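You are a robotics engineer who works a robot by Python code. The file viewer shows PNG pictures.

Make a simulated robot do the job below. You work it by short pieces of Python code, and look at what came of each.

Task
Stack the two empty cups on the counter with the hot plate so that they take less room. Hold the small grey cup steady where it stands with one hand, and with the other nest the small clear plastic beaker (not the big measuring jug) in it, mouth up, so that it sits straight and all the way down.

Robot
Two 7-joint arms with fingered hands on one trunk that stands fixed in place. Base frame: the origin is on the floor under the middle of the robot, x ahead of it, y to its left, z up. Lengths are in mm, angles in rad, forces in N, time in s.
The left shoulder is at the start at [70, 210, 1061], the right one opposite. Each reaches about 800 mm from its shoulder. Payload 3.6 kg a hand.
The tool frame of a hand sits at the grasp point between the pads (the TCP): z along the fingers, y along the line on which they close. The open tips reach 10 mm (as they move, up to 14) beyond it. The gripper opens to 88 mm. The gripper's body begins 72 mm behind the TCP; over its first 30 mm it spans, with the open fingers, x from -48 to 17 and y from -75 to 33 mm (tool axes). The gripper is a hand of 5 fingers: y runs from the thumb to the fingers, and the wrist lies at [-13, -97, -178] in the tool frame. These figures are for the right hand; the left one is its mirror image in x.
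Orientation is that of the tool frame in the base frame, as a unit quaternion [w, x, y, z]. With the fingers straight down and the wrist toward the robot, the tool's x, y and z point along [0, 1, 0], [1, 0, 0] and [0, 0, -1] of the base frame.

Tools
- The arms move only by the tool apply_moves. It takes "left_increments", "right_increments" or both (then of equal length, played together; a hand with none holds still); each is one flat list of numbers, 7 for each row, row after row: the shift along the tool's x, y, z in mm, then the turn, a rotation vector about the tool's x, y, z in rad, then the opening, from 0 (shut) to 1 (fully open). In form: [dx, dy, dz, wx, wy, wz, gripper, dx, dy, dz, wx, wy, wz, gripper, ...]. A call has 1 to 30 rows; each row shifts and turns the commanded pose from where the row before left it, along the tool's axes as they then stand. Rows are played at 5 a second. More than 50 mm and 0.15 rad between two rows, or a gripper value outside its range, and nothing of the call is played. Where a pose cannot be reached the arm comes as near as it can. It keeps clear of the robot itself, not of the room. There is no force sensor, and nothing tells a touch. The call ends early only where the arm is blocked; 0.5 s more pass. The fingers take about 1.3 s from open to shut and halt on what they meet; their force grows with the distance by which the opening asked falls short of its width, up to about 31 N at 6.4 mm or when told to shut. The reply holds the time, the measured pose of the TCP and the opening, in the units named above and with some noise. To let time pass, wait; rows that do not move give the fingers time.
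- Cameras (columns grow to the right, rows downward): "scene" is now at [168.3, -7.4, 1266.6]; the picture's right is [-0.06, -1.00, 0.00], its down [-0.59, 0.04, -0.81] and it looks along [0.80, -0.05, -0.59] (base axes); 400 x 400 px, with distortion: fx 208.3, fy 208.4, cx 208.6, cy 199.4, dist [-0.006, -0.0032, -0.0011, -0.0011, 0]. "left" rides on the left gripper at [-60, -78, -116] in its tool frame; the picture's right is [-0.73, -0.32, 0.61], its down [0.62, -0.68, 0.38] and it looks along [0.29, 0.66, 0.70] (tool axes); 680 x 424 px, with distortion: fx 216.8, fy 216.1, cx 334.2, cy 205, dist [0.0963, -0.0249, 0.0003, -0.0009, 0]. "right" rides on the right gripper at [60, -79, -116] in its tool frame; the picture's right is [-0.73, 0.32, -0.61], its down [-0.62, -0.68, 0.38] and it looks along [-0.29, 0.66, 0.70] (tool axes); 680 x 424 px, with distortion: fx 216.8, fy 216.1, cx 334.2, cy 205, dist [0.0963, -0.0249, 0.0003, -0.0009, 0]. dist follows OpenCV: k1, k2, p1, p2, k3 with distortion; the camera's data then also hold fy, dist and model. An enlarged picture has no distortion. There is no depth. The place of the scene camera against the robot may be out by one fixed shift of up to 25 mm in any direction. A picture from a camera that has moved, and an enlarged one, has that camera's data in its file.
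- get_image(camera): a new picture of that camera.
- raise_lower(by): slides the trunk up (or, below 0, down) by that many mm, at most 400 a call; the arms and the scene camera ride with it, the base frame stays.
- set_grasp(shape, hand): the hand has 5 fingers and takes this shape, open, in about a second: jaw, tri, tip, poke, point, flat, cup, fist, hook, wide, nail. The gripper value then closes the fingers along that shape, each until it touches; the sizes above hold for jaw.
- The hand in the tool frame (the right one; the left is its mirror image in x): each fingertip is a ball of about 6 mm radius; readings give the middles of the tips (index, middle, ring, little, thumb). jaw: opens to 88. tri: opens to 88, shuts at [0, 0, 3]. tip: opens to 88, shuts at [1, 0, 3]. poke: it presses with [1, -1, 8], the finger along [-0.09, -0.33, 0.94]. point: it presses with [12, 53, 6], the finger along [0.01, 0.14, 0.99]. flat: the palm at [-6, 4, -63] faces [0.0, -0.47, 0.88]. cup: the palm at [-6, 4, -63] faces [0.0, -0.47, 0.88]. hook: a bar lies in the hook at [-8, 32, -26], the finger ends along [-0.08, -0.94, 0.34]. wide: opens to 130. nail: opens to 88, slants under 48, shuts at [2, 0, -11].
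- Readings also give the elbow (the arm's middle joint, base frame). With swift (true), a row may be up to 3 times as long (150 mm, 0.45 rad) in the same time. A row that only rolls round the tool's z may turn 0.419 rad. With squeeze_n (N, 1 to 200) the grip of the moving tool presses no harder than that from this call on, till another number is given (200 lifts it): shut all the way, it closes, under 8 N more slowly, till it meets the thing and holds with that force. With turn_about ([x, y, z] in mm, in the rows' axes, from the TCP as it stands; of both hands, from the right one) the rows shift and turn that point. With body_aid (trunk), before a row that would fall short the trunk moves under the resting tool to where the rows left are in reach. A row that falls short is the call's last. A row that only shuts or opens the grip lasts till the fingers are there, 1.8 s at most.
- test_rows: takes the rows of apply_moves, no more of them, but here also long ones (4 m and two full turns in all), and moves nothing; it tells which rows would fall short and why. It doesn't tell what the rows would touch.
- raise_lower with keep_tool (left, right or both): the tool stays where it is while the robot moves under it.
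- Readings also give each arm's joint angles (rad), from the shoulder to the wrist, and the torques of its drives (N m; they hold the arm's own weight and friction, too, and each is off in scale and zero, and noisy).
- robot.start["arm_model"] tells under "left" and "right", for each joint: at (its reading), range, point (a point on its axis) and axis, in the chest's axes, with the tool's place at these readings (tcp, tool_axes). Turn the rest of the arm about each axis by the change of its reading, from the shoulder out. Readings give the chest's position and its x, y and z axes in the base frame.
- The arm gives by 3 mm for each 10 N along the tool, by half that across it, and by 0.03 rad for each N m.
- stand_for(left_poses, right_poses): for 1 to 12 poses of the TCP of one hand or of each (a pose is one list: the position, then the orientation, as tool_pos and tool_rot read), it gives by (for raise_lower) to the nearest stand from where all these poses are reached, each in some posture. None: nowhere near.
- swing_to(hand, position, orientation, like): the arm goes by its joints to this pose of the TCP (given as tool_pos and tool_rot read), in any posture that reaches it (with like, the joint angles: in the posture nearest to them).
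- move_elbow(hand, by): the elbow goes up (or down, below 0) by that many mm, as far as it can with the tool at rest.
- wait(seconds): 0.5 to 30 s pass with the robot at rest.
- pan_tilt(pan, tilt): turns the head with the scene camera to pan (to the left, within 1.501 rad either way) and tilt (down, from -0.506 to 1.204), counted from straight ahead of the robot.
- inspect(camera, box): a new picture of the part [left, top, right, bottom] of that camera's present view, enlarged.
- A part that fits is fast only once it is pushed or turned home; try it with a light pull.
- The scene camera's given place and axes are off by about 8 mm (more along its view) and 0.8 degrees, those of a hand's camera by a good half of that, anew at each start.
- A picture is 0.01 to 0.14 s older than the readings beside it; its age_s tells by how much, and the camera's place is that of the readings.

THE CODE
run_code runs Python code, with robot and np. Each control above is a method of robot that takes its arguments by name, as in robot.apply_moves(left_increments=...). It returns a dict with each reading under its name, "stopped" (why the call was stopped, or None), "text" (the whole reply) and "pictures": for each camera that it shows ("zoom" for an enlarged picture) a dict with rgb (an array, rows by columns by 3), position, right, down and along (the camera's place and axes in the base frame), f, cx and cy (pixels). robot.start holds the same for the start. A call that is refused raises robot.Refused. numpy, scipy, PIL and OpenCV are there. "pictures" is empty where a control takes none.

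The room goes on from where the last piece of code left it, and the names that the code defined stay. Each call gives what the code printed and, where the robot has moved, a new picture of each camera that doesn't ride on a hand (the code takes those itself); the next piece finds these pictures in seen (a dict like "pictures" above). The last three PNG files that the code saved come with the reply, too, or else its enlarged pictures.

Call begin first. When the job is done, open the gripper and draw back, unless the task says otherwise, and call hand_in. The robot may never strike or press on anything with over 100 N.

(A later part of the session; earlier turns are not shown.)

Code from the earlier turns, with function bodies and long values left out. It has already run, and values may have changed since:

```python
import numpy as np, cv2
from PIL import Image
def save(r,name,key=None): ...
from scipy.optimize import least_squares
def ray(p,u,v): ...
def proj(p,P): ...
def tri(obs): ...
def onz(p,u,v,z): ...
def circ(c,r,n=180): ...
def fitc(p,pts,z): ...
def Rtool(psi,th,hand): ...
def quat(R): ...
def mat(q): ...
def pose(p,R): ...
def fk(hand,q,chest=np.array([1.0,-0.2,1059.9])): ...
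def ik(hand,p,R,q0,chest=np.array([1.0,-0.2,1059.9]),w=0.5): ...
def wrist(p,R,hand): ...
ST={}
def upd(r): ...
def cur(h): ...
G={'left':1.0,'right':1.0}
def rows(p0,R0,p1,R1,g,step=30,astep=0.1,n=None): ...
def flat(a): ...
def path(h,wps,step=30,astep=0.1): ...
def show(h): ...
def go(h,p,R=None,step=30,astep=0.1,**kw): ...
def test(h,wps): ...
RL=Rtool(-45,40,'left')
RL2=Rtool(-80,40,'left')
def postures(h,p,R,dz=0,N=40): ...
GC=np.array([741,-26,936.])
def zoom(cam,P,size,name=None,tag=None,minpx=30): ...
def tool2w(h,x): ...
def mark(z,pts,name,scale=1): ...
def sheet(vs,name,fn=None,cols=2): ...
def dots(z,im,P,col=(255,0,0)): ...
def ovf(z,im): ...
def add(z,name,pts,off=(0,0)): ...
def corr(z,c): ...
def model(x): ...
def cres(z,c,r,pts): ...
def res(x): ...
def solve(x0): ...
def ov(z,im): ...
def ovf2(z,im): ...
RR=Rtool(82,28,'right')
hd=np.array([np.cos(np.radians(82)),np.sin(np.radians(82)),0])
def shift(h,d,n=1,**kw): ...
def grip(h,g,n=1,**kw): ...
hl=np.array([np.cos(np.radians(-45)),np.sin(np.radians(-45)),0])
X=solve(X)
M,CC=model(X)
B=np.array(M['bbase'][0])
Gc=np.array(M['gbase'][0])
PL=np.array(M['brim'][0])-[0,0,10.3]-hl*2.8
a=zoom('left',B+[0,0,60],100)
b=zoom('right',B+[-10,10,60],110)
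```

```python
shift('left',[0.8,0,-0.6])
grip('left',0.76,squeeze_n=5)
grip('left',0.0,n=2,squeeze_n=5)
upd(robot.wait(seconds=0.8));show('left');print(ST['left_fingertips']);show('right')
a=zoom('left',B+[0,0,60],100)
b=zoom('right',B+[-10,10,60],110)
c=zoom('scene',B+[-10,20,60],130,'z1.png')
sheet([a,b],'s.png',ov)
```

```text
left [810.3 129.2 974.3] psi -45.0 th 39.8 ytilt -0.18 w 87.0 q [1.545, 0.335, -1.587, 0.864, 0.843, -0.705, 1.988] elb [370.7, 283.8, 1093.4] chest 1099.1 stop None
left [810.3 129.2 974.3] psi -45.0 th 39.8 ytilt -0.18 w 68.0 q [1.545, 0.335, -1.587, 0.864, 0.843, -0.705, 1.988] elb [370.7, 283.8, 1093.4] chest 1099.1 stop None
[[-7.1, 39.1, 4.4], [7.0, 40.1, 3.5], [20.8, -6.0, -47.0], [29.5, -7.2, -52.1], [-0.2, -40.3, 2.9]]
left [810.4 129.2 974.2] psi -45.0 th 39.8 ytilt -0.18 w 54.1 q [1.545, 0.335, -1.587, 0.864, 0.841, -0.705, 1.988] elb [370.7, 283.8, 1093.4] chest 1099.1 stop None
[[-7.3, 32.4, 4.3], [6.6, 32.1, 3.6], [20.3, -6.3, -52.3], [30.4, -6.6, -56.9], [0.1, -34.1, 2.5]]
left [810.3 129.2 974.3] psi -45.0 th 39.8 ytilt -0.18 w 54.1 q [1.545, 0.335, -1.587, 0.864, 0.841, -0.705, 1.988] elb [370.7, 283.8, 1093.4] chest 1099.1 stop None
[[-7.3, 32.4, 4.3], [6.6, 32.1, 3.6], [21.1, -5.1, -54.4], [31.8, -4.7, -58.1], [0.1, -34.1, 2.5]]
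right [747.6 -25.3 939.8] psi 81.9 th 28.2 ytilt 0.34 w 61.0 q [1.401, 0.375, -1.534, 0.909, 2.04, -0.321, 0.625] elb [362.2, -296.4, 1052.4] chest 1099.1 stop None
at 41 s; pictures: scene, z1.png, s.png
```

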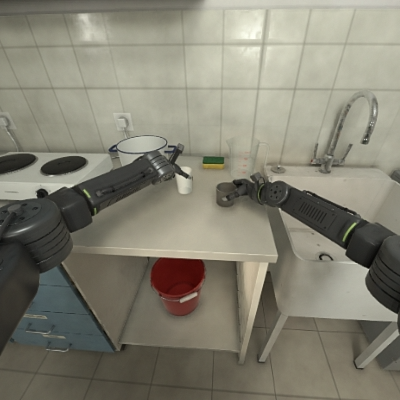

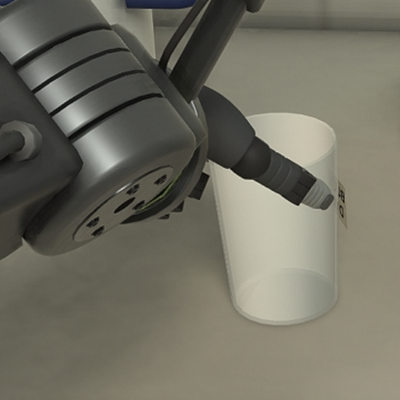

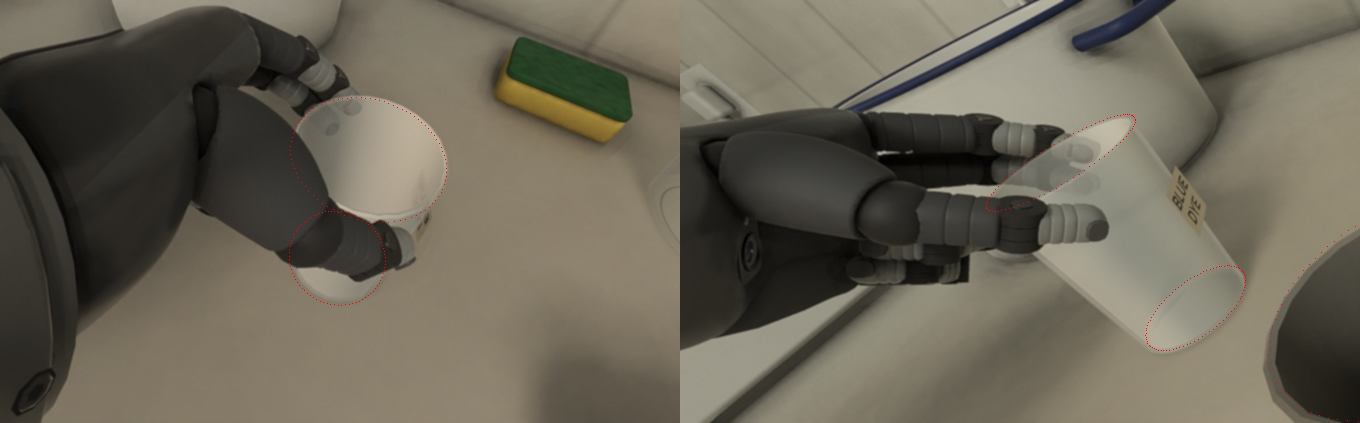

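```python
p,R=cur('left')
bt=R.T@(np.array(M['brim'][0])-p);bb=R.T@(B-p);print(bt,bb)
def circ3(c,n,r,N=90):
    n=np.array(n)/np.linalg.norm(n);e1=np.cross(n,[0,1,0.]);e1/=np.linalg.norm(e1);e2=np.cross(n,e1)
    a=np.linspace(0,2*np.pi,N,endpoint=False)[:,None];return c+r*(np.cos(a)*e1+np.sin(a)*e2)
def ov2(z,im):
    zz=corr(z,CC[z['cam']]) if z['cam'] in CC else z
    t,b=tool2w('left',bt),tool2w('left',bb)
    dots(zz,im,circ3(t,t-b,29.7));dots(zz,im,circ3(b,t-b,25.4))
    dots(zz,im,circ(*M['grim'],90),(0,255,0))
shift('left',[0,0,20],n=4)
shift('left',[-10,0,62],n=5)
upd(robot.wait(seconds=0.6));show('left');show('right')
P=tool2w('left',(bt+bb)/2)
a=zoom('left',P,100)
b=zoom('right',P,110)
c=zoom('scene',P,130,'z1.png')
sheet([a,b],'s.png',ov2)
```

```text
[-10.60120081  -1.10624693  -4.28306547] [54.17487142 -0.84680617 49.77925231]
left [810.1 127.7 995.1] psi -44.9 th 39.9 ytilt -0.24 w 54.1 q [1.573, 0.339, -1.567, 0.873, 0.867, -0.738, 1.957] elb [370.2, 287.3, 1101.0] chest 1099.1 stop None
left [ 799.5  128.1 1057.1] psi -44.9 th 40.1 ytilt -0.2 w 54.1 q [1.658, 0.367, -1.51, 0.934, 0.925, -0.853, 1.89] elb [366.3, 295.3, 1127.4] chest 1099.1 stop None
left [ 799.5  128.1 1057.3] psi -45.0 th 39.9 ytilt -0.19 w 54.1 q [1.658, 0.367, -1.51, 0.934, 0.923, -0.853, 1.89] elb [366.2, 293.6, 1124.7] chest 1099.1 stop None
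right [747.6 -25.2 939.8] psi 81.9 th 28.2 ytilt 0.34 w 61.0 q [1.403, 0.375, -1.534, 0.909, 2.04, -0.321, 0.625] elb [362.2, -296.4, 1052.4] chest 1099.1 stop None
at 44 s; pictures: scene, z1.png, s.png
```

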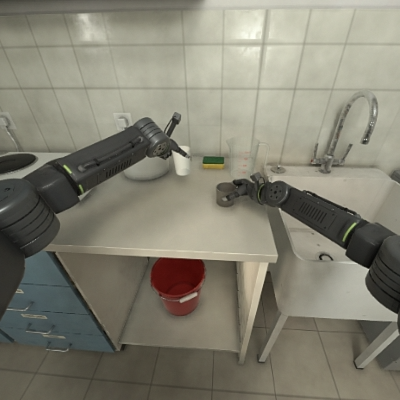

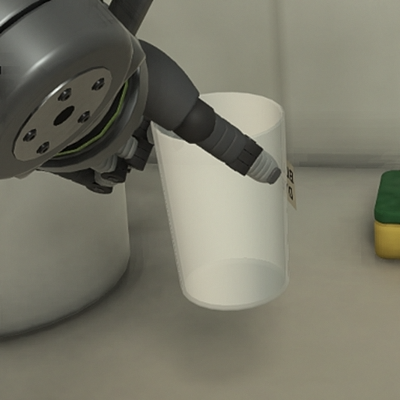

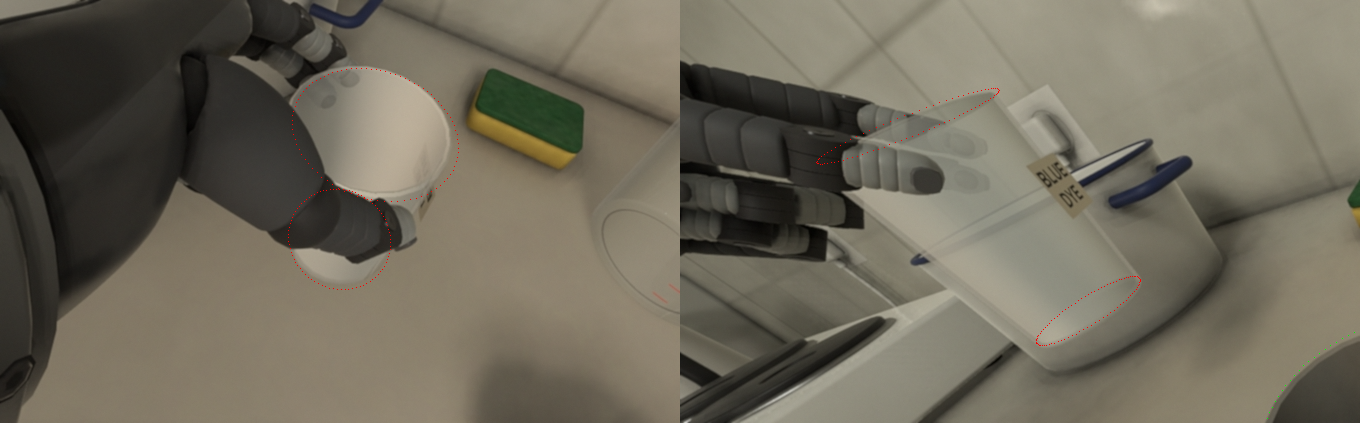

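```python
def tcp_for(base,R): return np.array(base)-R@bb
pf=tcp_for(Gc+[0,0,3],RL2);print(pf)
camR=tool2w('right',[60,-79,-116]);camL=pf+RL2@np.array([-60,-78,-116]);print(camR.round(),camL.round(),np.linalg.norm(camR-camL))
print('wrists',wrist(*cur('right'),'right').round(),wrist(pf,RL2,'left').round())
print('L tips',(pf+np.array(ST['left_fingertips'])@RL2.T).round())
print('R tips',tool2w('right',ST['right_fingertips']).round())
go('left',tcp_for([765,40,990],Rtool(-65,40,'left')),Rtool(-65,40,'left'),step=15,astep=0.06)
upd(robot.wait(seconds=0.6));show('right')
P=tool2w('left',(bt+bb)/2)
a=zoom('left',P,100)
b=zoom('right',P,110)
c=zoom('scene',Gc+[-40,20,90],260,'z1.png')
sheet([a,b],'s.png',ov2)
```

```text
[749.39369538 -21.05573728 977.31196193]
[ 658.  -87. 1047.] [ 664.   15. 1098.] 114.35086042761021
wrists [ 629. -173. 1012.] [ 629.  105. 1082.]
L tips [[783. -23. 980.]
 [781. -14. 970.]
 [735.  32. 996.]
 [733.  42. 990.]
 [716. -29. 976.]]
R tips [[785. -25. 943.]
 [785. -31. 931.]
 [781. -41. 919.]
 [778. -55. 914.]
 [712. -17. 938.]]
left [ 764.4   45.  1061.8] psi -65.3 th 40.4 ytilt -0.16 w 54.1 q [1.635, 0.351, -1.44, 1.014, 1.157, -0.759, 1.545] elb [367.4, 287.4, 1126.7] chest 1102.0 stop None
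right [747.6 -25.3 939.8] psi 81.8 th 28.2 ytilt 0.3 w 61.0 q [1.398, 0.374, -1.531, 0.906, 2.042, -0.319, 0.62] elb [364.6, -293.8, 1052.2] chest 1102.0 stop None
at 47 s; pictures: scene, z1.png, s.png
```

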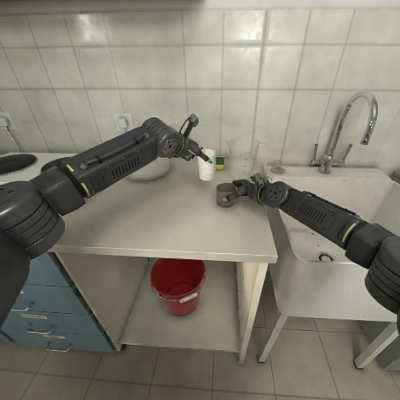

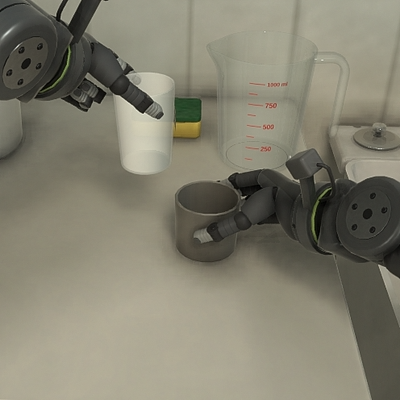

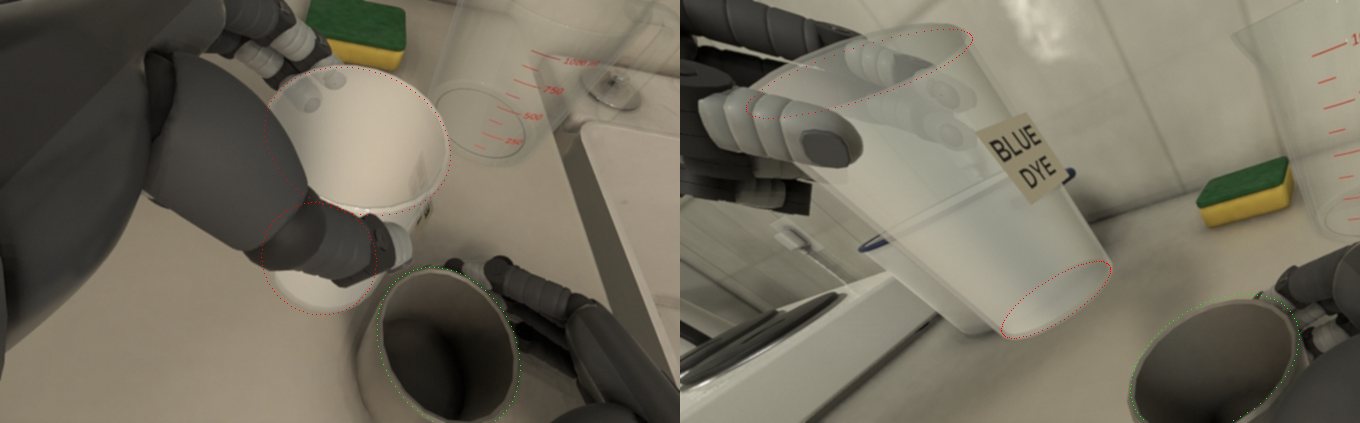

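```python
go('left',tcp_for([Gc[0],Gc[1],990],RL2),RL2,step=12,astep=0.05)
upd(robot.wait(seconds=0.5))
go('left',tcp_for([Gc[0],Gc[1],973],RL2),RL2,step=6)
upd(robot.wait(seconds=0.6));show('left');show('right')
print('base',tool2w('left',bb).round(1),'top',tool2w('left',bt).round(1),Gc.round(1))
P=tool2w('left',bb)
a=zoom('left',P,90)
b=zoom('right',P+[0,0,10],80)
c=zoom('scene',P,130,'z1.png')
sheet([a,b],'s.png',ov2)
sheet([a,b],'s2.png')
```

```text
left [ 750.9  -23.  1062.7] psi -79.5 th 39.9 ytilt 0.2 w 54.1 q [1.625, 0.215, -1.375, 0.846, 1.449, -0.721, 1.124] elb [375.0, 246.5, 1116.2] chest 1096.5 stop None
left [ 748.3  -20.3 1048. ] psi -80.2 th 39.8 ytilt -0.18 w 54.2 q [1.595, 0.23, -1.375, 0.873, 1.438, -0.705, 1.127] elb [377.6, 251.1, 1108.8] chest 1096.5 stop None
left [ 748.4  -20.5 1047.8] psi -80.2 th 39.8 ytilt -0.18 w 54.2 q [1.595, 0.229, -1.375, 0.873, 1.438, -0.705, 1.129] elb [377.6, 251.1, 1108.8] chest 1096.5 stop None
right [749.3 -25.7 939.2] psi 81.9 th 28.2 ytilt 0.34 w 61.0 q [1.407, 0.379, -1.527, 0.915, 2.021, -0.326, 0.644] elb [364.1, -296.2, 1049.6] chest 1096.5 stop None
base [748.  -24.2 974.3] top [ 747.9  -24.1 1058.7] [749.1 -24.5 900.8]
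at 51 s; pictures: scene, z1.png, s.png, s2.png
```

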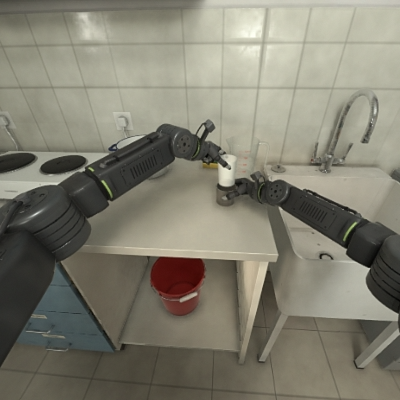

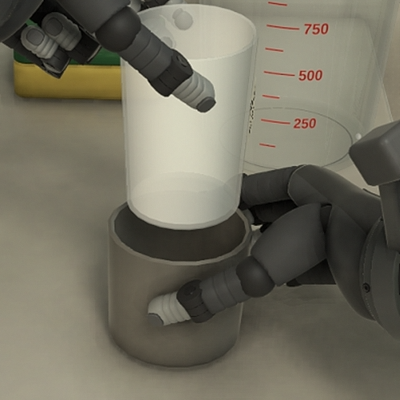

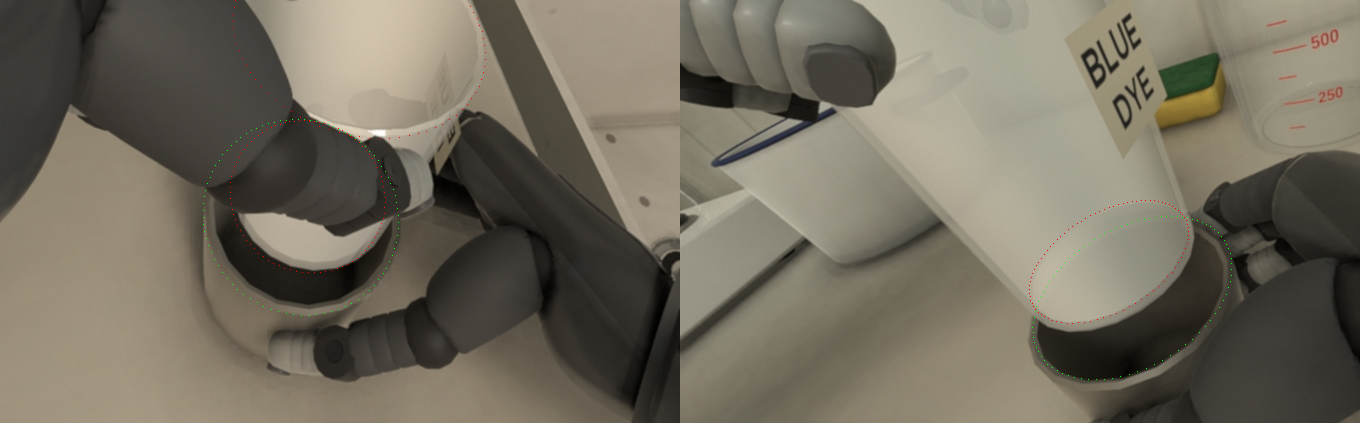

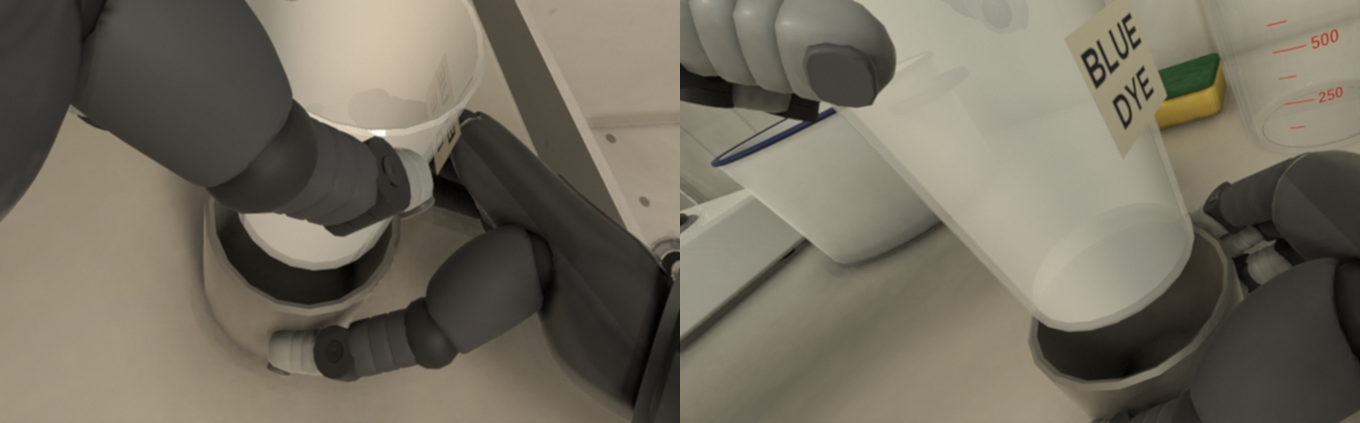

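```python
def fit3(obs,c0,r):
    s=least_squares(lambda c:np.concatenate([cres(corr(z,CC[z['cam']]),c,r,np.array(p,float)-o) for z,p,o in obs]),np.array(c0,float),loss='soft_l1')
    return s.x.round(1),np.abs(s.fun).max().round(1)
fb=fit3([(b,[(1031,305),(1045,325),(1085,331),(1140,314),(1182,272),(1194,235),(1187,214)],(680,0)),(a,[(240,220),(262,252),(300,268),(340,266),(375,248)],(0,0))],P,25.2)
fg=fit3([(b,[(1029,335),(1040,372),(1080,391),(1130,389),(1235,295),(1228,238)],(680,0)),(a,[(204,225),(215,265),(250,298),(300,315),(345,308),(385,278),(400,230)],(0,0))],M['grim'][0],33.6)
print(fb,fg)
d=fg[0]-fb[0];d[2]=0
if np.linalg.norm(d)<3:
    shift('left',d+[0,0,-6],n=2)
    shift('left',[0,0,-36],n=9)
upd(robot.wait(seconds=0.6));show('left');show('right')
print('base',tool2w('left',bb).round(1),'top',tool2w('left',bt).round(1),Gc.round(1))
P=Gc+[0,0,65]
a=zoom('left',P,90)
b=zoom('right',P+[0,0,10],80)
c=zoom('scene',P,130,'z1.png')
sheet([a,b],'s.png',ov2)
```

```text
(array([747., -26., 973.]), np.float64(2.0)) (array([747.6, -25.1, 958.3]), np.float64(2.5))
left [ 750.7  -21.1 1040.8] psi -80.2 th 39.8 ytilt -0.18 w 54.2 q [1.587, 0.229, -1.375, 0.867, 1.436, -0.698, 1.122] elb [373.0, 251.9, 1105.8] chest 1096.5 stop None
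left [ 748.8  -20.3 1006. ] psi -80.2 th 39.8 ytilt -0.18 w 54.2 q [1.522, 0.241, -1.382, 0.894, 1.393, -0.642, 1.138] elb [375.3, 256.3, 1085.8] chest 1096.5 stop None
left [ 748.7  -20.4 1005.8] psi -80.2 th 39.8 ytilt -0.18 w 54.2 q [1.52, 0.241, -1.382, 0.894, 1.393, -0.642, 1.138] elb [373.7, 256.9, 1088.1] chest 1096.5 stop None
right [749.3 -25.7 939.1] psi 81.9 th 28.2 ytilt 0.34 w 62.5 q [1.405, 0.379, -1.527, 0.915, 2.021, -0.326, 0.644] elb [361.2, -294.0, 1051.7] chest 1096.5 stop None
base [748.3 -24.1 932.3] top [ 748.2  -24.  1016.7] [749.1 -24.5 900.8]
at 54 s; pictures: scene, z1.png, s.png
```

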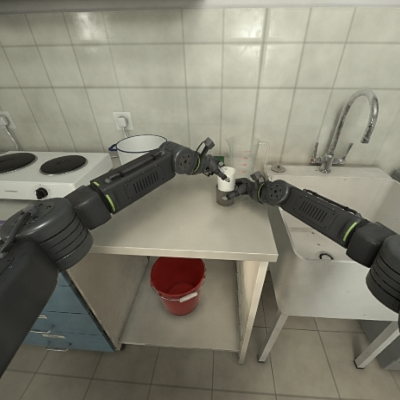

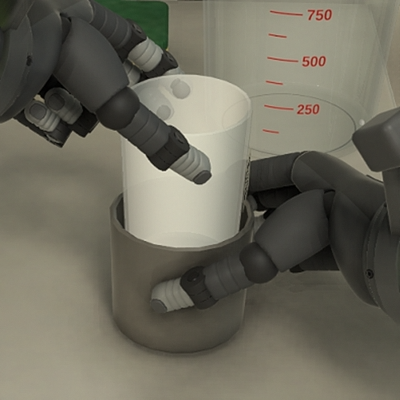

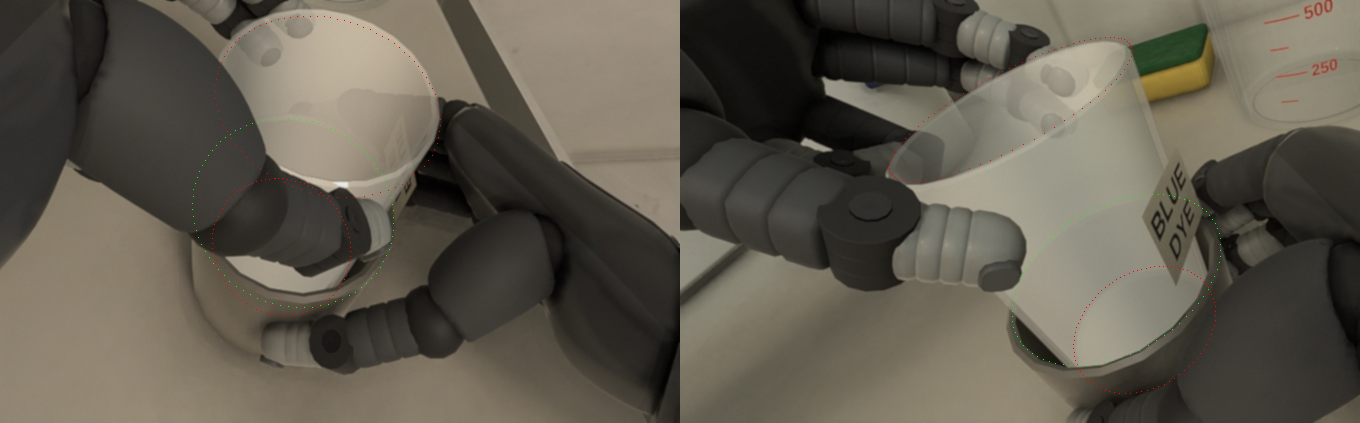

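```python
print(ST['right_fingertips'])
shift('left',[0.3,-0.3,-20],n=7)
upd(robot.wait(seconds=0.5))
LOG=[]
def snap():
    r=upd(robot.inspect(camera='right',box=[190,130,380,320]));z=r['pictures']['zoom'];z['cam']='right'
    r=upd(robot.inspect(camera='scene',box=[208,160,248,210]));s=r['pictures']['zoom'];s['cam']='scene'
    LOG.append((tool2w('left',bb),z,s));print('base',tool2w('left',bb).round(1),ST['left_joint torques'],ST['left_gripper_width'],ST['right_gripper_width']);return z,s
z,s=snap()
Image.fromarray(z['rgb']).save('z1.png');Image.fromarray(s['rgb']).save('z2.png')
print(ST['right_fingertips'])
```

```text
[[5.0, 36.2, 3.8], [-8.3, 37.4, 3.3], [-23.0, 35.0, -0.1], [-35.0, 34.0, -9.8], [0.2, -36.7, 3.1]]
left [749.4 -19.8 985.1] psi -80.2 th 39.8 ytilt -0.18 w 54.2 q [1.485, 0.243, -1.386, 0.895, 1.374, -0.613, 1.138] elb [372.7, 255.1, 1075.6] chest 1096.5 stop None
base [748.9 -23.6 911.4] [14.8, -0.22, 7.45, 1.21, -0.04, 0.86, 0.04] 54.2 61.8
[[4.1, 37.2, 3.0], [-8.3, 37.4, 3.3], [-23.3, 34.0, 1.0], [-35.0, 34.0, -9.8], [0.6, -36.4, 2.5]]
at 57 s; pictures: scene, z1.png, z2.png
```

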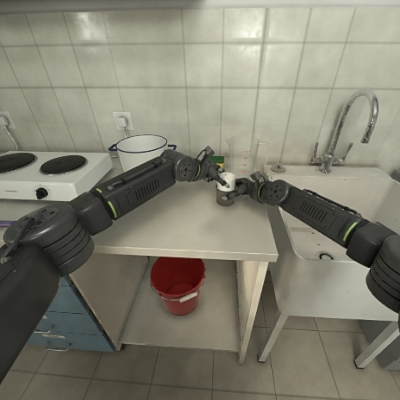

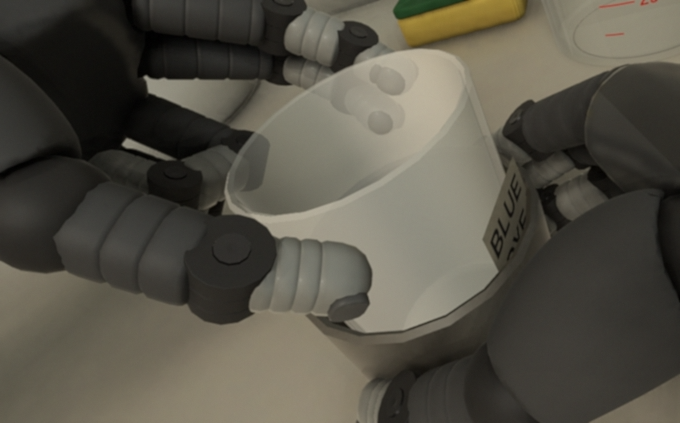

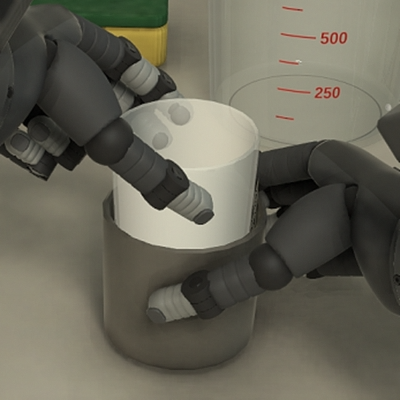

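```python
def track(i0,i1,box,k=1):
    A=cv2.cvtColor(LOG[i0][k]['rgb'],cv2.COLOR_RGB2GRAY);Bm=cv2.cvtColor(LOG[i1][k]['rgb'],cv2.COLOR_RGB2GRAY)
    x0,y0,x1,y1=box;T=A[y0:y1,x0:x1];m=30
    S=Bm[max(0,y0-m):y1+m,max(0,x0-m):x1+m];r=cv2.matchTemplate(S,T,cv2.TM_CCOEFF_NORMED);_,v,_,l=cv2.minMaxLoc(r)
    return (l[0]+max(0,x0-m)-x0,l[1]+max(0,y0-m)-y0,round(v,2))
for i in range(4):
    shift('left',[0,0,-2]);upd(robot.wait(seconds=0.5));z,s=snap()
    n=len(LOG)-1
    print(' label',track(n-1,n,(492,172,522,222)),'rim',track(n-1,n,(425,45,475,100)),'thumb',track(n-1,n,(205,225,280,290)),'| scene rim',track(n-1,n,(220,98,262,135),2),'thumb',track(n-1,n,(140,160,215,225),2))
Image.fromarray(z['rgb']).save('z1.png');Image.fromarray(s['rgb']).save('z2.png')
```

```text
left [749.6 -21.8 982.1] psi -80.2 th 39.8 ytilt -0.18 w 54.2 q [1.482, 0.239, -1.386, 0.892, 1.372, -0.609, 1.136] elb [375.0, 254.1, 1073.9] chest 1096.5 stop None
base [749.2 -25.6 908.4] [14.76, 0.36, 7.59, 1.12, -0.05, 0.9, 0.01] 54.2 59.2
 label (5, 6, 0.98) rim (4, 6, 0.98) thumb (10, 7, 1.0) | scene rim (0, 4, 0.99) thumb (1, 5, 0.99)
left [750.2 -19.1 980.4] psi -80.2 th 39.8 ytilt -0.18 w 54.2 q [1.477, 0.241, -1.384, 0.892, 1.372, -0.606, 1.134] elb [373.5, 254.1, 1071.0] chest 1096.5 stop None
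base [749.3 -25.1 906.9] [14.78, -0.04, 7.63, 1.19, -0.02, 0.85, 0.03] 54.2 58.6
 label (3, 6, 0.99) rim (2, 7, 0.98) thumb (8, 7, 0.99) | scene rim (0, 5, 0.98) thumb (0, 5, 1.0)
left [749.5 -21.2 979.6] psi -80.2 th 39.8 ytilt -0.18 w 54.2 q [1.475, 0.239, -1.384, 0.89, 1.372, -0.604, 1.133] elb [375.2, 255.8, 1071.7] chest 1096.5 stop None
base [749.2 -24.7 905.9] [14.53, 0.36, 7.39, 1.11, -0.05, 0.84, 0.02] 54.2 58.8
 label (-1, 2, 0.99) rim (-1, 3, 0.99) thumb (1, 3, 0.99) | scene rim (0, 3, 0.98) thumb (-1, 2, 0.99)
left [749.1 -20.4 976.2] psi -80.1 th 39.9 ytilt -0.1 w 54.1 q [1.47, 0.241, -1.384, 0.894, 1.365, -0.6, 1.136] elb [373.7, 257.1, 1070.4] chest 1096.5 stop None
base [748.6 -24.  902.7] [12.87, 0.08, 5.82, 0.94, -0.06, 0.25, -0.01] 54.1 58.8
 label (1, 5, 1.0) rim (1, 4, 0.99) thumb (4, 6, 0.97) | scene rim (0, 4, 0.97) thumb (0, 5, 1.0)
at 61 s; pictures: scene, z1.png, z2.png
```

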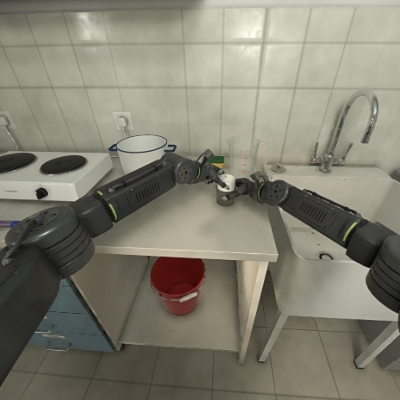

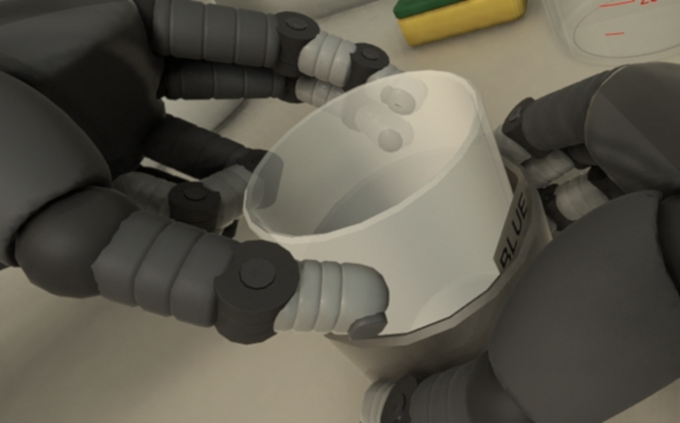

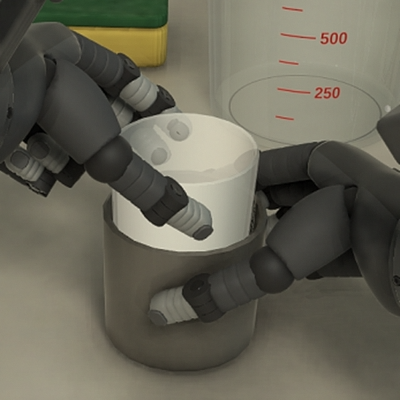

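```python
grip('left',0.70,squeeze_n=7)
grip('left',0.85)
upd(robot.wait(seconds=0.6));z,s=snap();n=len(LOG)-1
print(' label',track(n-1,n,(500,195,528,250)),'rim',track(n-1,n,(435,68,485,120)),'| scene rim',track(n-1,n,(220,112,262,150),2))
show('right');print(ST['right_fingertips'])
Image.fromarray(z['rgb']).save('z1.png');Image.fromarray(s['rgb']).save('z2.png')
```

```text
left [749.9 -20.4 976.7] psi -80.2 th 39.8 ytilt -0.18 w 62.2 q [1.47, 0.243, -1.386, 0.895, 1.365, -0.6, 1.138] elb [373.7, 257.1, 1070.4] chest 1096.5 stop None
[[-7.7, 36.0, 3.9], [7.2, 37.0, 2.4], [20.8, -5.7, -49.3], [31.7, -6.8, -54.4], [-1.1, -38.8, 3.0]]
left [749.9 -20.4 976.7] psi -80.2 th 39.8 ytilt -0.18 w 75.7 q [1.47, 0.243, -1.386, 0.895, 1.365, -0.6, 1.138] elb [373.7, 257.1, 1070.4] chest 1096.5 stop None
[[-8.0, 43.4, 4.4], [6.6, 44.0, 2.9], [21.3, -6.1, -47.2], [29.6, -6.4, -52.1], [-0.2, -44.0, 3.2]]
base [749.5 -24.1 903.2] [14.38, 0.33, 7.35, 1.25, -0.05, 0.78, 0.04] 75.5 58.3
 label (2, 1, 0.99) rim (4, 0, 1.0) | scene rim (1, -1, 0.97)
right [749.3 -25.6 939.1] psi 81.9 th 28.2 ytilt 0.34 w 58.3 q [1.405, 0.377, -1.527, 0.913, 2.021, -0.326, 0.644] elb [360.7, -295.3, 1047.8] chest 1096.5 stop None
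[[5.3, 36.4, 3.2], [-8.3, 37.4, 3.3], [-22.9, 33.5, 0.6], [-35.0, 34.0, -9.8], [-0.3, -37.4, 1.9]]
at 64 s; pictures: scene, z1.png, z2.png
```

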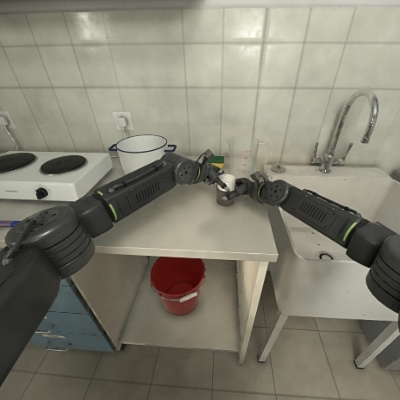

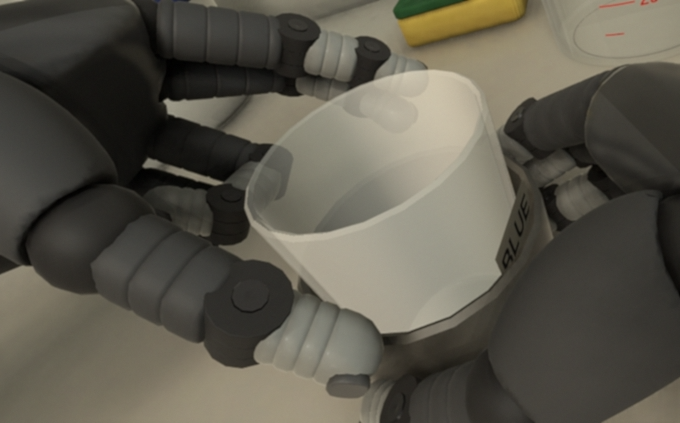

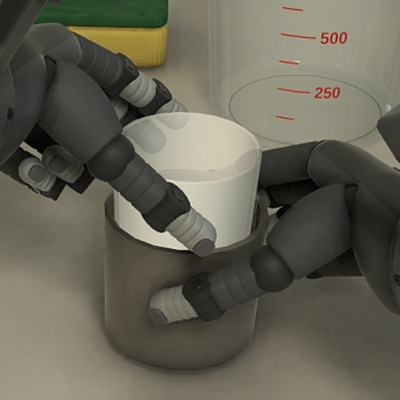

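```python
h2=np.array([np.cos(np.radians(-80)),np.sin(np.radians(-80)),0])
shift('left',-h2*20+[0,0,18],n=4)
shift('left',-h2*55+[0,0,42],n=5)
upd(robot.wait(seconds=0.6))
P=Gc+[0,0,55]
a=zoom('left',P,80)
b=zoom('right',P+[0,0,10],70)
c=zoom('scene',P,110,'z1.png')
def ov3(z,im):
    zz=corr(z,CC[z['cam']])
    dots(zz,im,circ(Gc+[0,0,2.5+84.4],29.7,90));dots(zz,im,circ(*M['grim'],90),(0,255,0))
sheet([a,b],'s.png',ov3)
```

```text
left [747.   -1.1 994.9] psi -80.2 th 39.8 ytilt -0.18 w 75.5 q [1.518, 0.305, -1.417, 0.955, 1.419, -0.62, 1.141] elb [372.6, 273.5, 1084.5] chest 1092.2 stop None
left [ 737.4   54.7 1035.6] psi -80.2 th 39.8 ytilt -0.18 w 75.5 q [1.546, 0.452, -1.358, 1.065, 1.477, -0.702, 1.077] elb [358.2, 318.9, 1098.3] chest 1100.2 stop None
at 68 s; pictures: scene, z1.png, s.png
```

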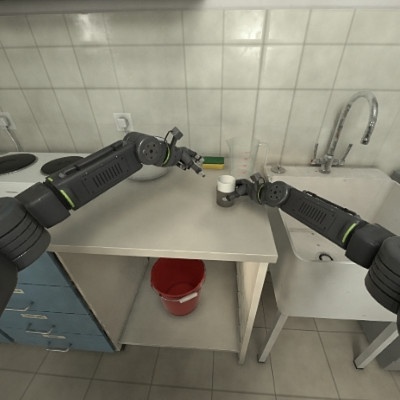

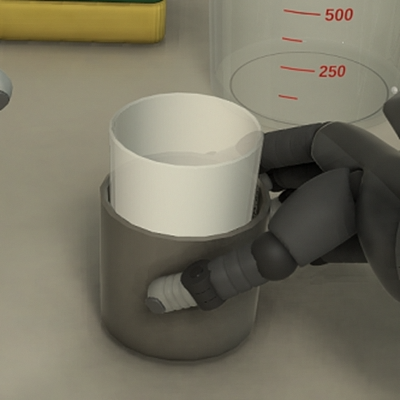

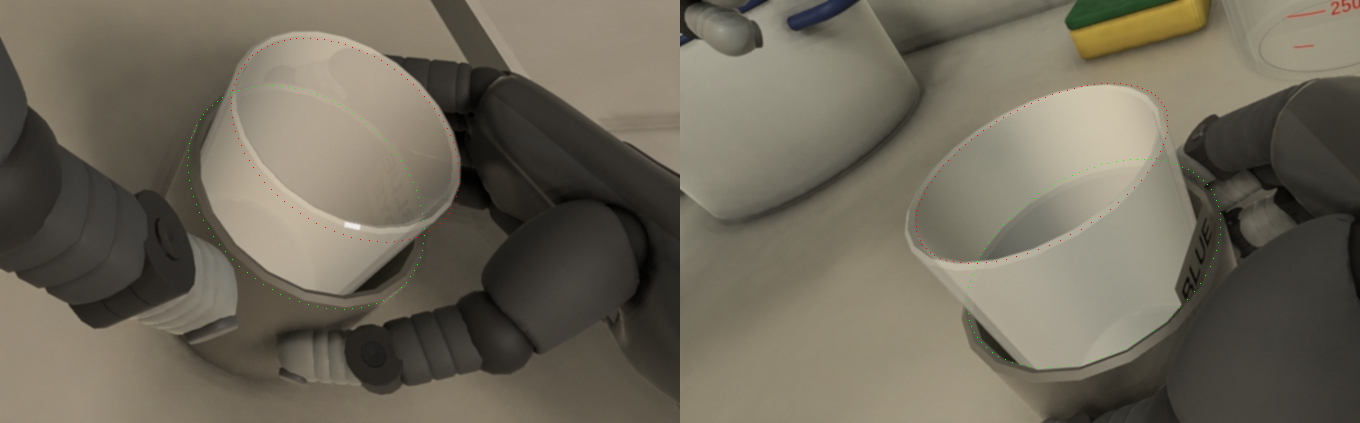

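```python
grip('right',0.82)
grip('right',1.0)
upd(robot.wait(seconds=0.5))
shift('right',-hd*20+[0,0,11],n=4)
shift('right',-hd*60+[0,0,35],n=5)
upd(robot.wait(seconds=0.6))
P=Gc+[0,0,45]
a=zoom('left',P,85)
b=zoom('right',P,85)
c=zoom('scene',P,100,'z1.png')
sheet([a,b],'s.png',ov3);sheet([a,b],'s2.png')
```

```text
right [749.3 -25.4 939.4] psi 81.9 th 28.2 ytilt 0.34 w 69.7 q [1.396, 0.375, -1.52, 0.908, 2.025, -0.326, 0.63] elb [364.5, -295.4, 1050.1] chest 1100.2 stop None
[[5.2, 42.4, 2.1], [-8.8, 42.4, 2.9], [-23.3, 41.6, 0.5], [-35.0, 41.5, -11.9], [-0.2, -42.9, 2.0]]
right [749.2 -25.4 939.3] psi 81.9 th 28.2 ytilt 0.34 w 79.5 q [1.396, 0.375, -1.52, 0.908, 2.025, -0.326, 0.63] elb [364.5, -295.4, 1050.1] chest 1100.2 stop None
[[4.7, 48.5, 2.4], [-10.2, 49.4, 3.4], [-22.9, 50.5, 0.1], [-37.3, 47.8, -16.2], [-0.1, -50.9, 0.8]]
right [746.3 -44.8 950.5] psi 81.9 th 28.2 ytilt 0.34 w 79.5 q [1.408, 0.433, -1.51, 0.956, 2.019, -0.349, 0.639] elb [356.9, -312.9, 1057.5] chest 1100.2 stop None
right [ 736.6 -104.9  985.6] psi 81.9 th 28.2 ytilt 0.34 w 79.5 q [1.435, 0.586, -1.44, 1.054, 2.03, -0.454, 0.614] elb [339.4, -356.8, 1065.6] chest 1100.2 stop None
at 79 s; pictures: scene, z1.png, s.png, s2.png
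```

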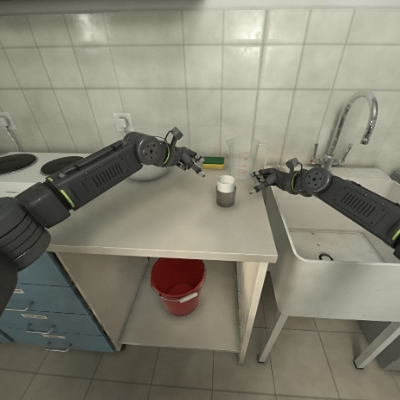

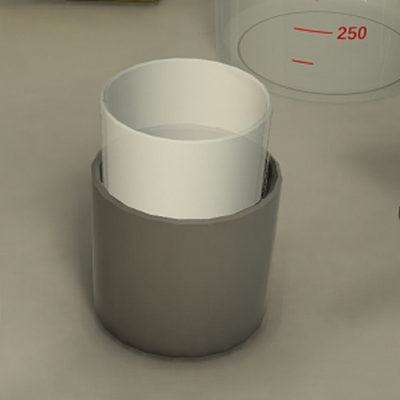

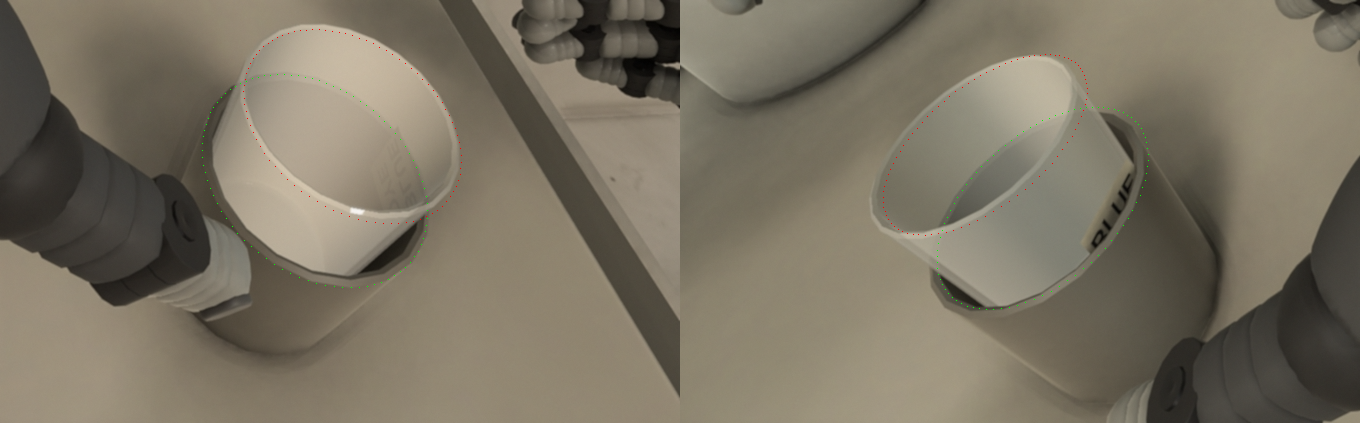

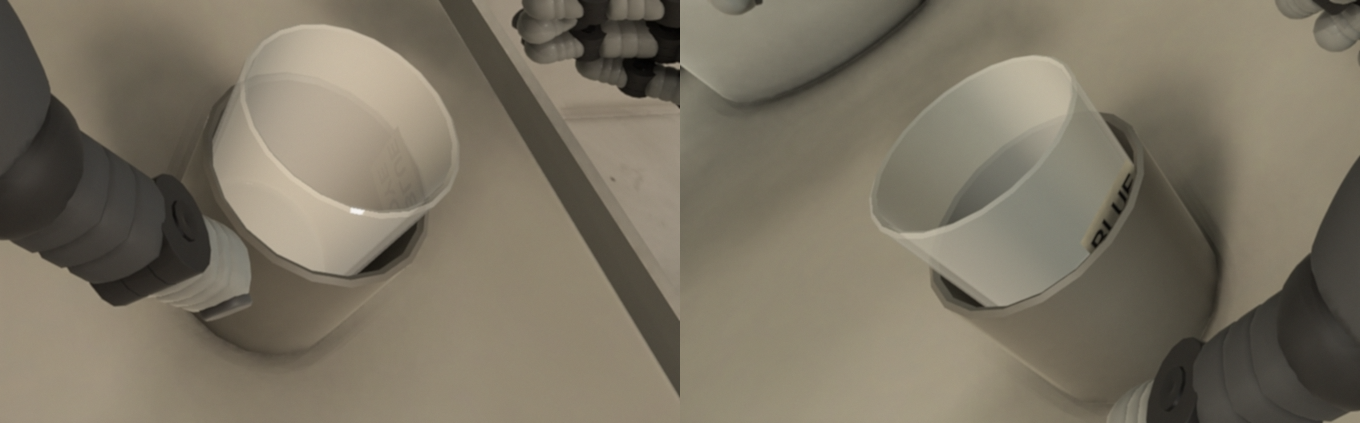

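```python
def fitfull(obs,c0,r):
    def f(x):
        out=[]
        for z,p,o in obs:
            zz=corr(z,CC[z['cam']]);pts=np.array(p,float)-o
            C=proj(zz,circ3(x[:3],[x[3],x[4],1],r,360));T=np.roll(C,-1,0)-np.roll(C,1,0);N=np.stack([T[:,1],-T[:,0]],1);N/=np.linalg.norm(N,axis=1)[:,None]
            i=np.linalg.norm(pts[:,None]-C[None],axis=2).argmin(1);out.append(((pts-C[i])*N[i]).sum(1))
        return np.concatenate(out)
    s=least_squares(f,[*c0,0,0],x_scale=[1,1,1,.02,.02]);return s.x[:3].round(1),np.degrees(s.x[3:]).round(1),np.abs(s.fun).max().round(1)
print('beaker rim',fitfull([(a,[(239,90),(250,52),(280,29),(320,24),(370,39),(420,75),(452,120),(459,160),(445,197),(410,216),(360,215),(305,193),(258,147)],(0,0)),(b,[(870,205),(885,160),(930,108),(990,68),(1035,55),(1065,65),(1078,92),(1060,145),(1010,198),(950,229),(905,237),(880,227)],(680,0))],Gc+[0,0,87],29.7))
print('grey rim',fitfull([(a,[(203,140),(212,105),(210,190),(245,245),(300,278),(350,287),(395,276),(420,248),(426,220)],(0,0)),(b,[(930,275),(945,305),(980,317),(1030,310),(1085,275),(1130,215),(1144,165),(1135,128),(1110,113)],(680,0))],M['grim'][0],33.6),M['grim'][0])
G['left']=1.0
go('left',[640,170,1110],Rtool(-65,40,'left'),step=25)
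go('right',[640,-190,1080],RR,step=25)
upd(robot.wait(seconds=2))
c=zoom('scene',P,100,'z1.png')
zj2=save(robot.inspect(camera='scene',box=[80,100,300,230]),'z2.png')
```

```text
beaker rim (array([748.6, -22.9, 989.1]), array([-0.1, -0.6]), np.float64(4.9))
grey rim (array([747.8, -23.5, 960.2]), array([-1.2, -3.3]), np.float64(5.8)) [np.float64(749.1345614241578), np.float64(-24.46267801539335), np.float64(959.6539290132404)]
left [ 638.6  168.1 1108.5] psi -65.2 th 40.1 ytilt -0.02 w 83.0 q [1.712, 0.937, -1.391, 1.721, 1.21, -0.923, 1.656] elb [273.9, 437.9, 1132.4] chest 1098.1 stop None
right [ 638.8 -189.4 1079.6] psi 81.6 th 27.9 ytilt 0.33 w 79.5 q [1.682, 1.03, -1.56, 1.557, 1.99, -0.517, 0.867] elb [250.9, -458.9, 1121.0] chest 1100.0 stop None
at 87 s; pictures: scene, z1.png, z2.png
```

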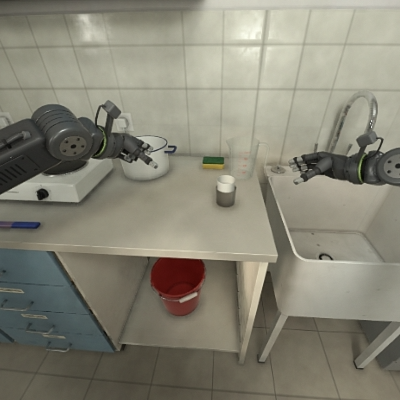

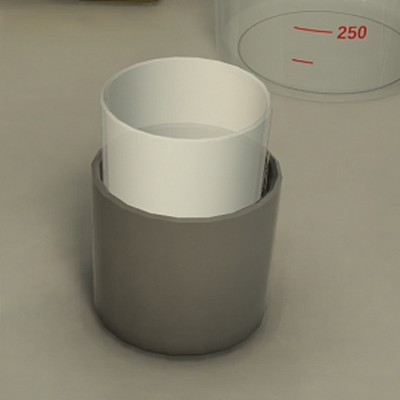

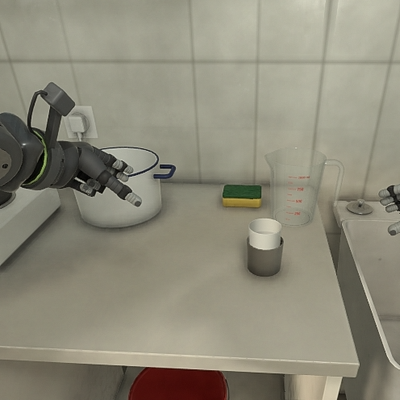

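Request:
hand_in()

```text
Handed in.
```

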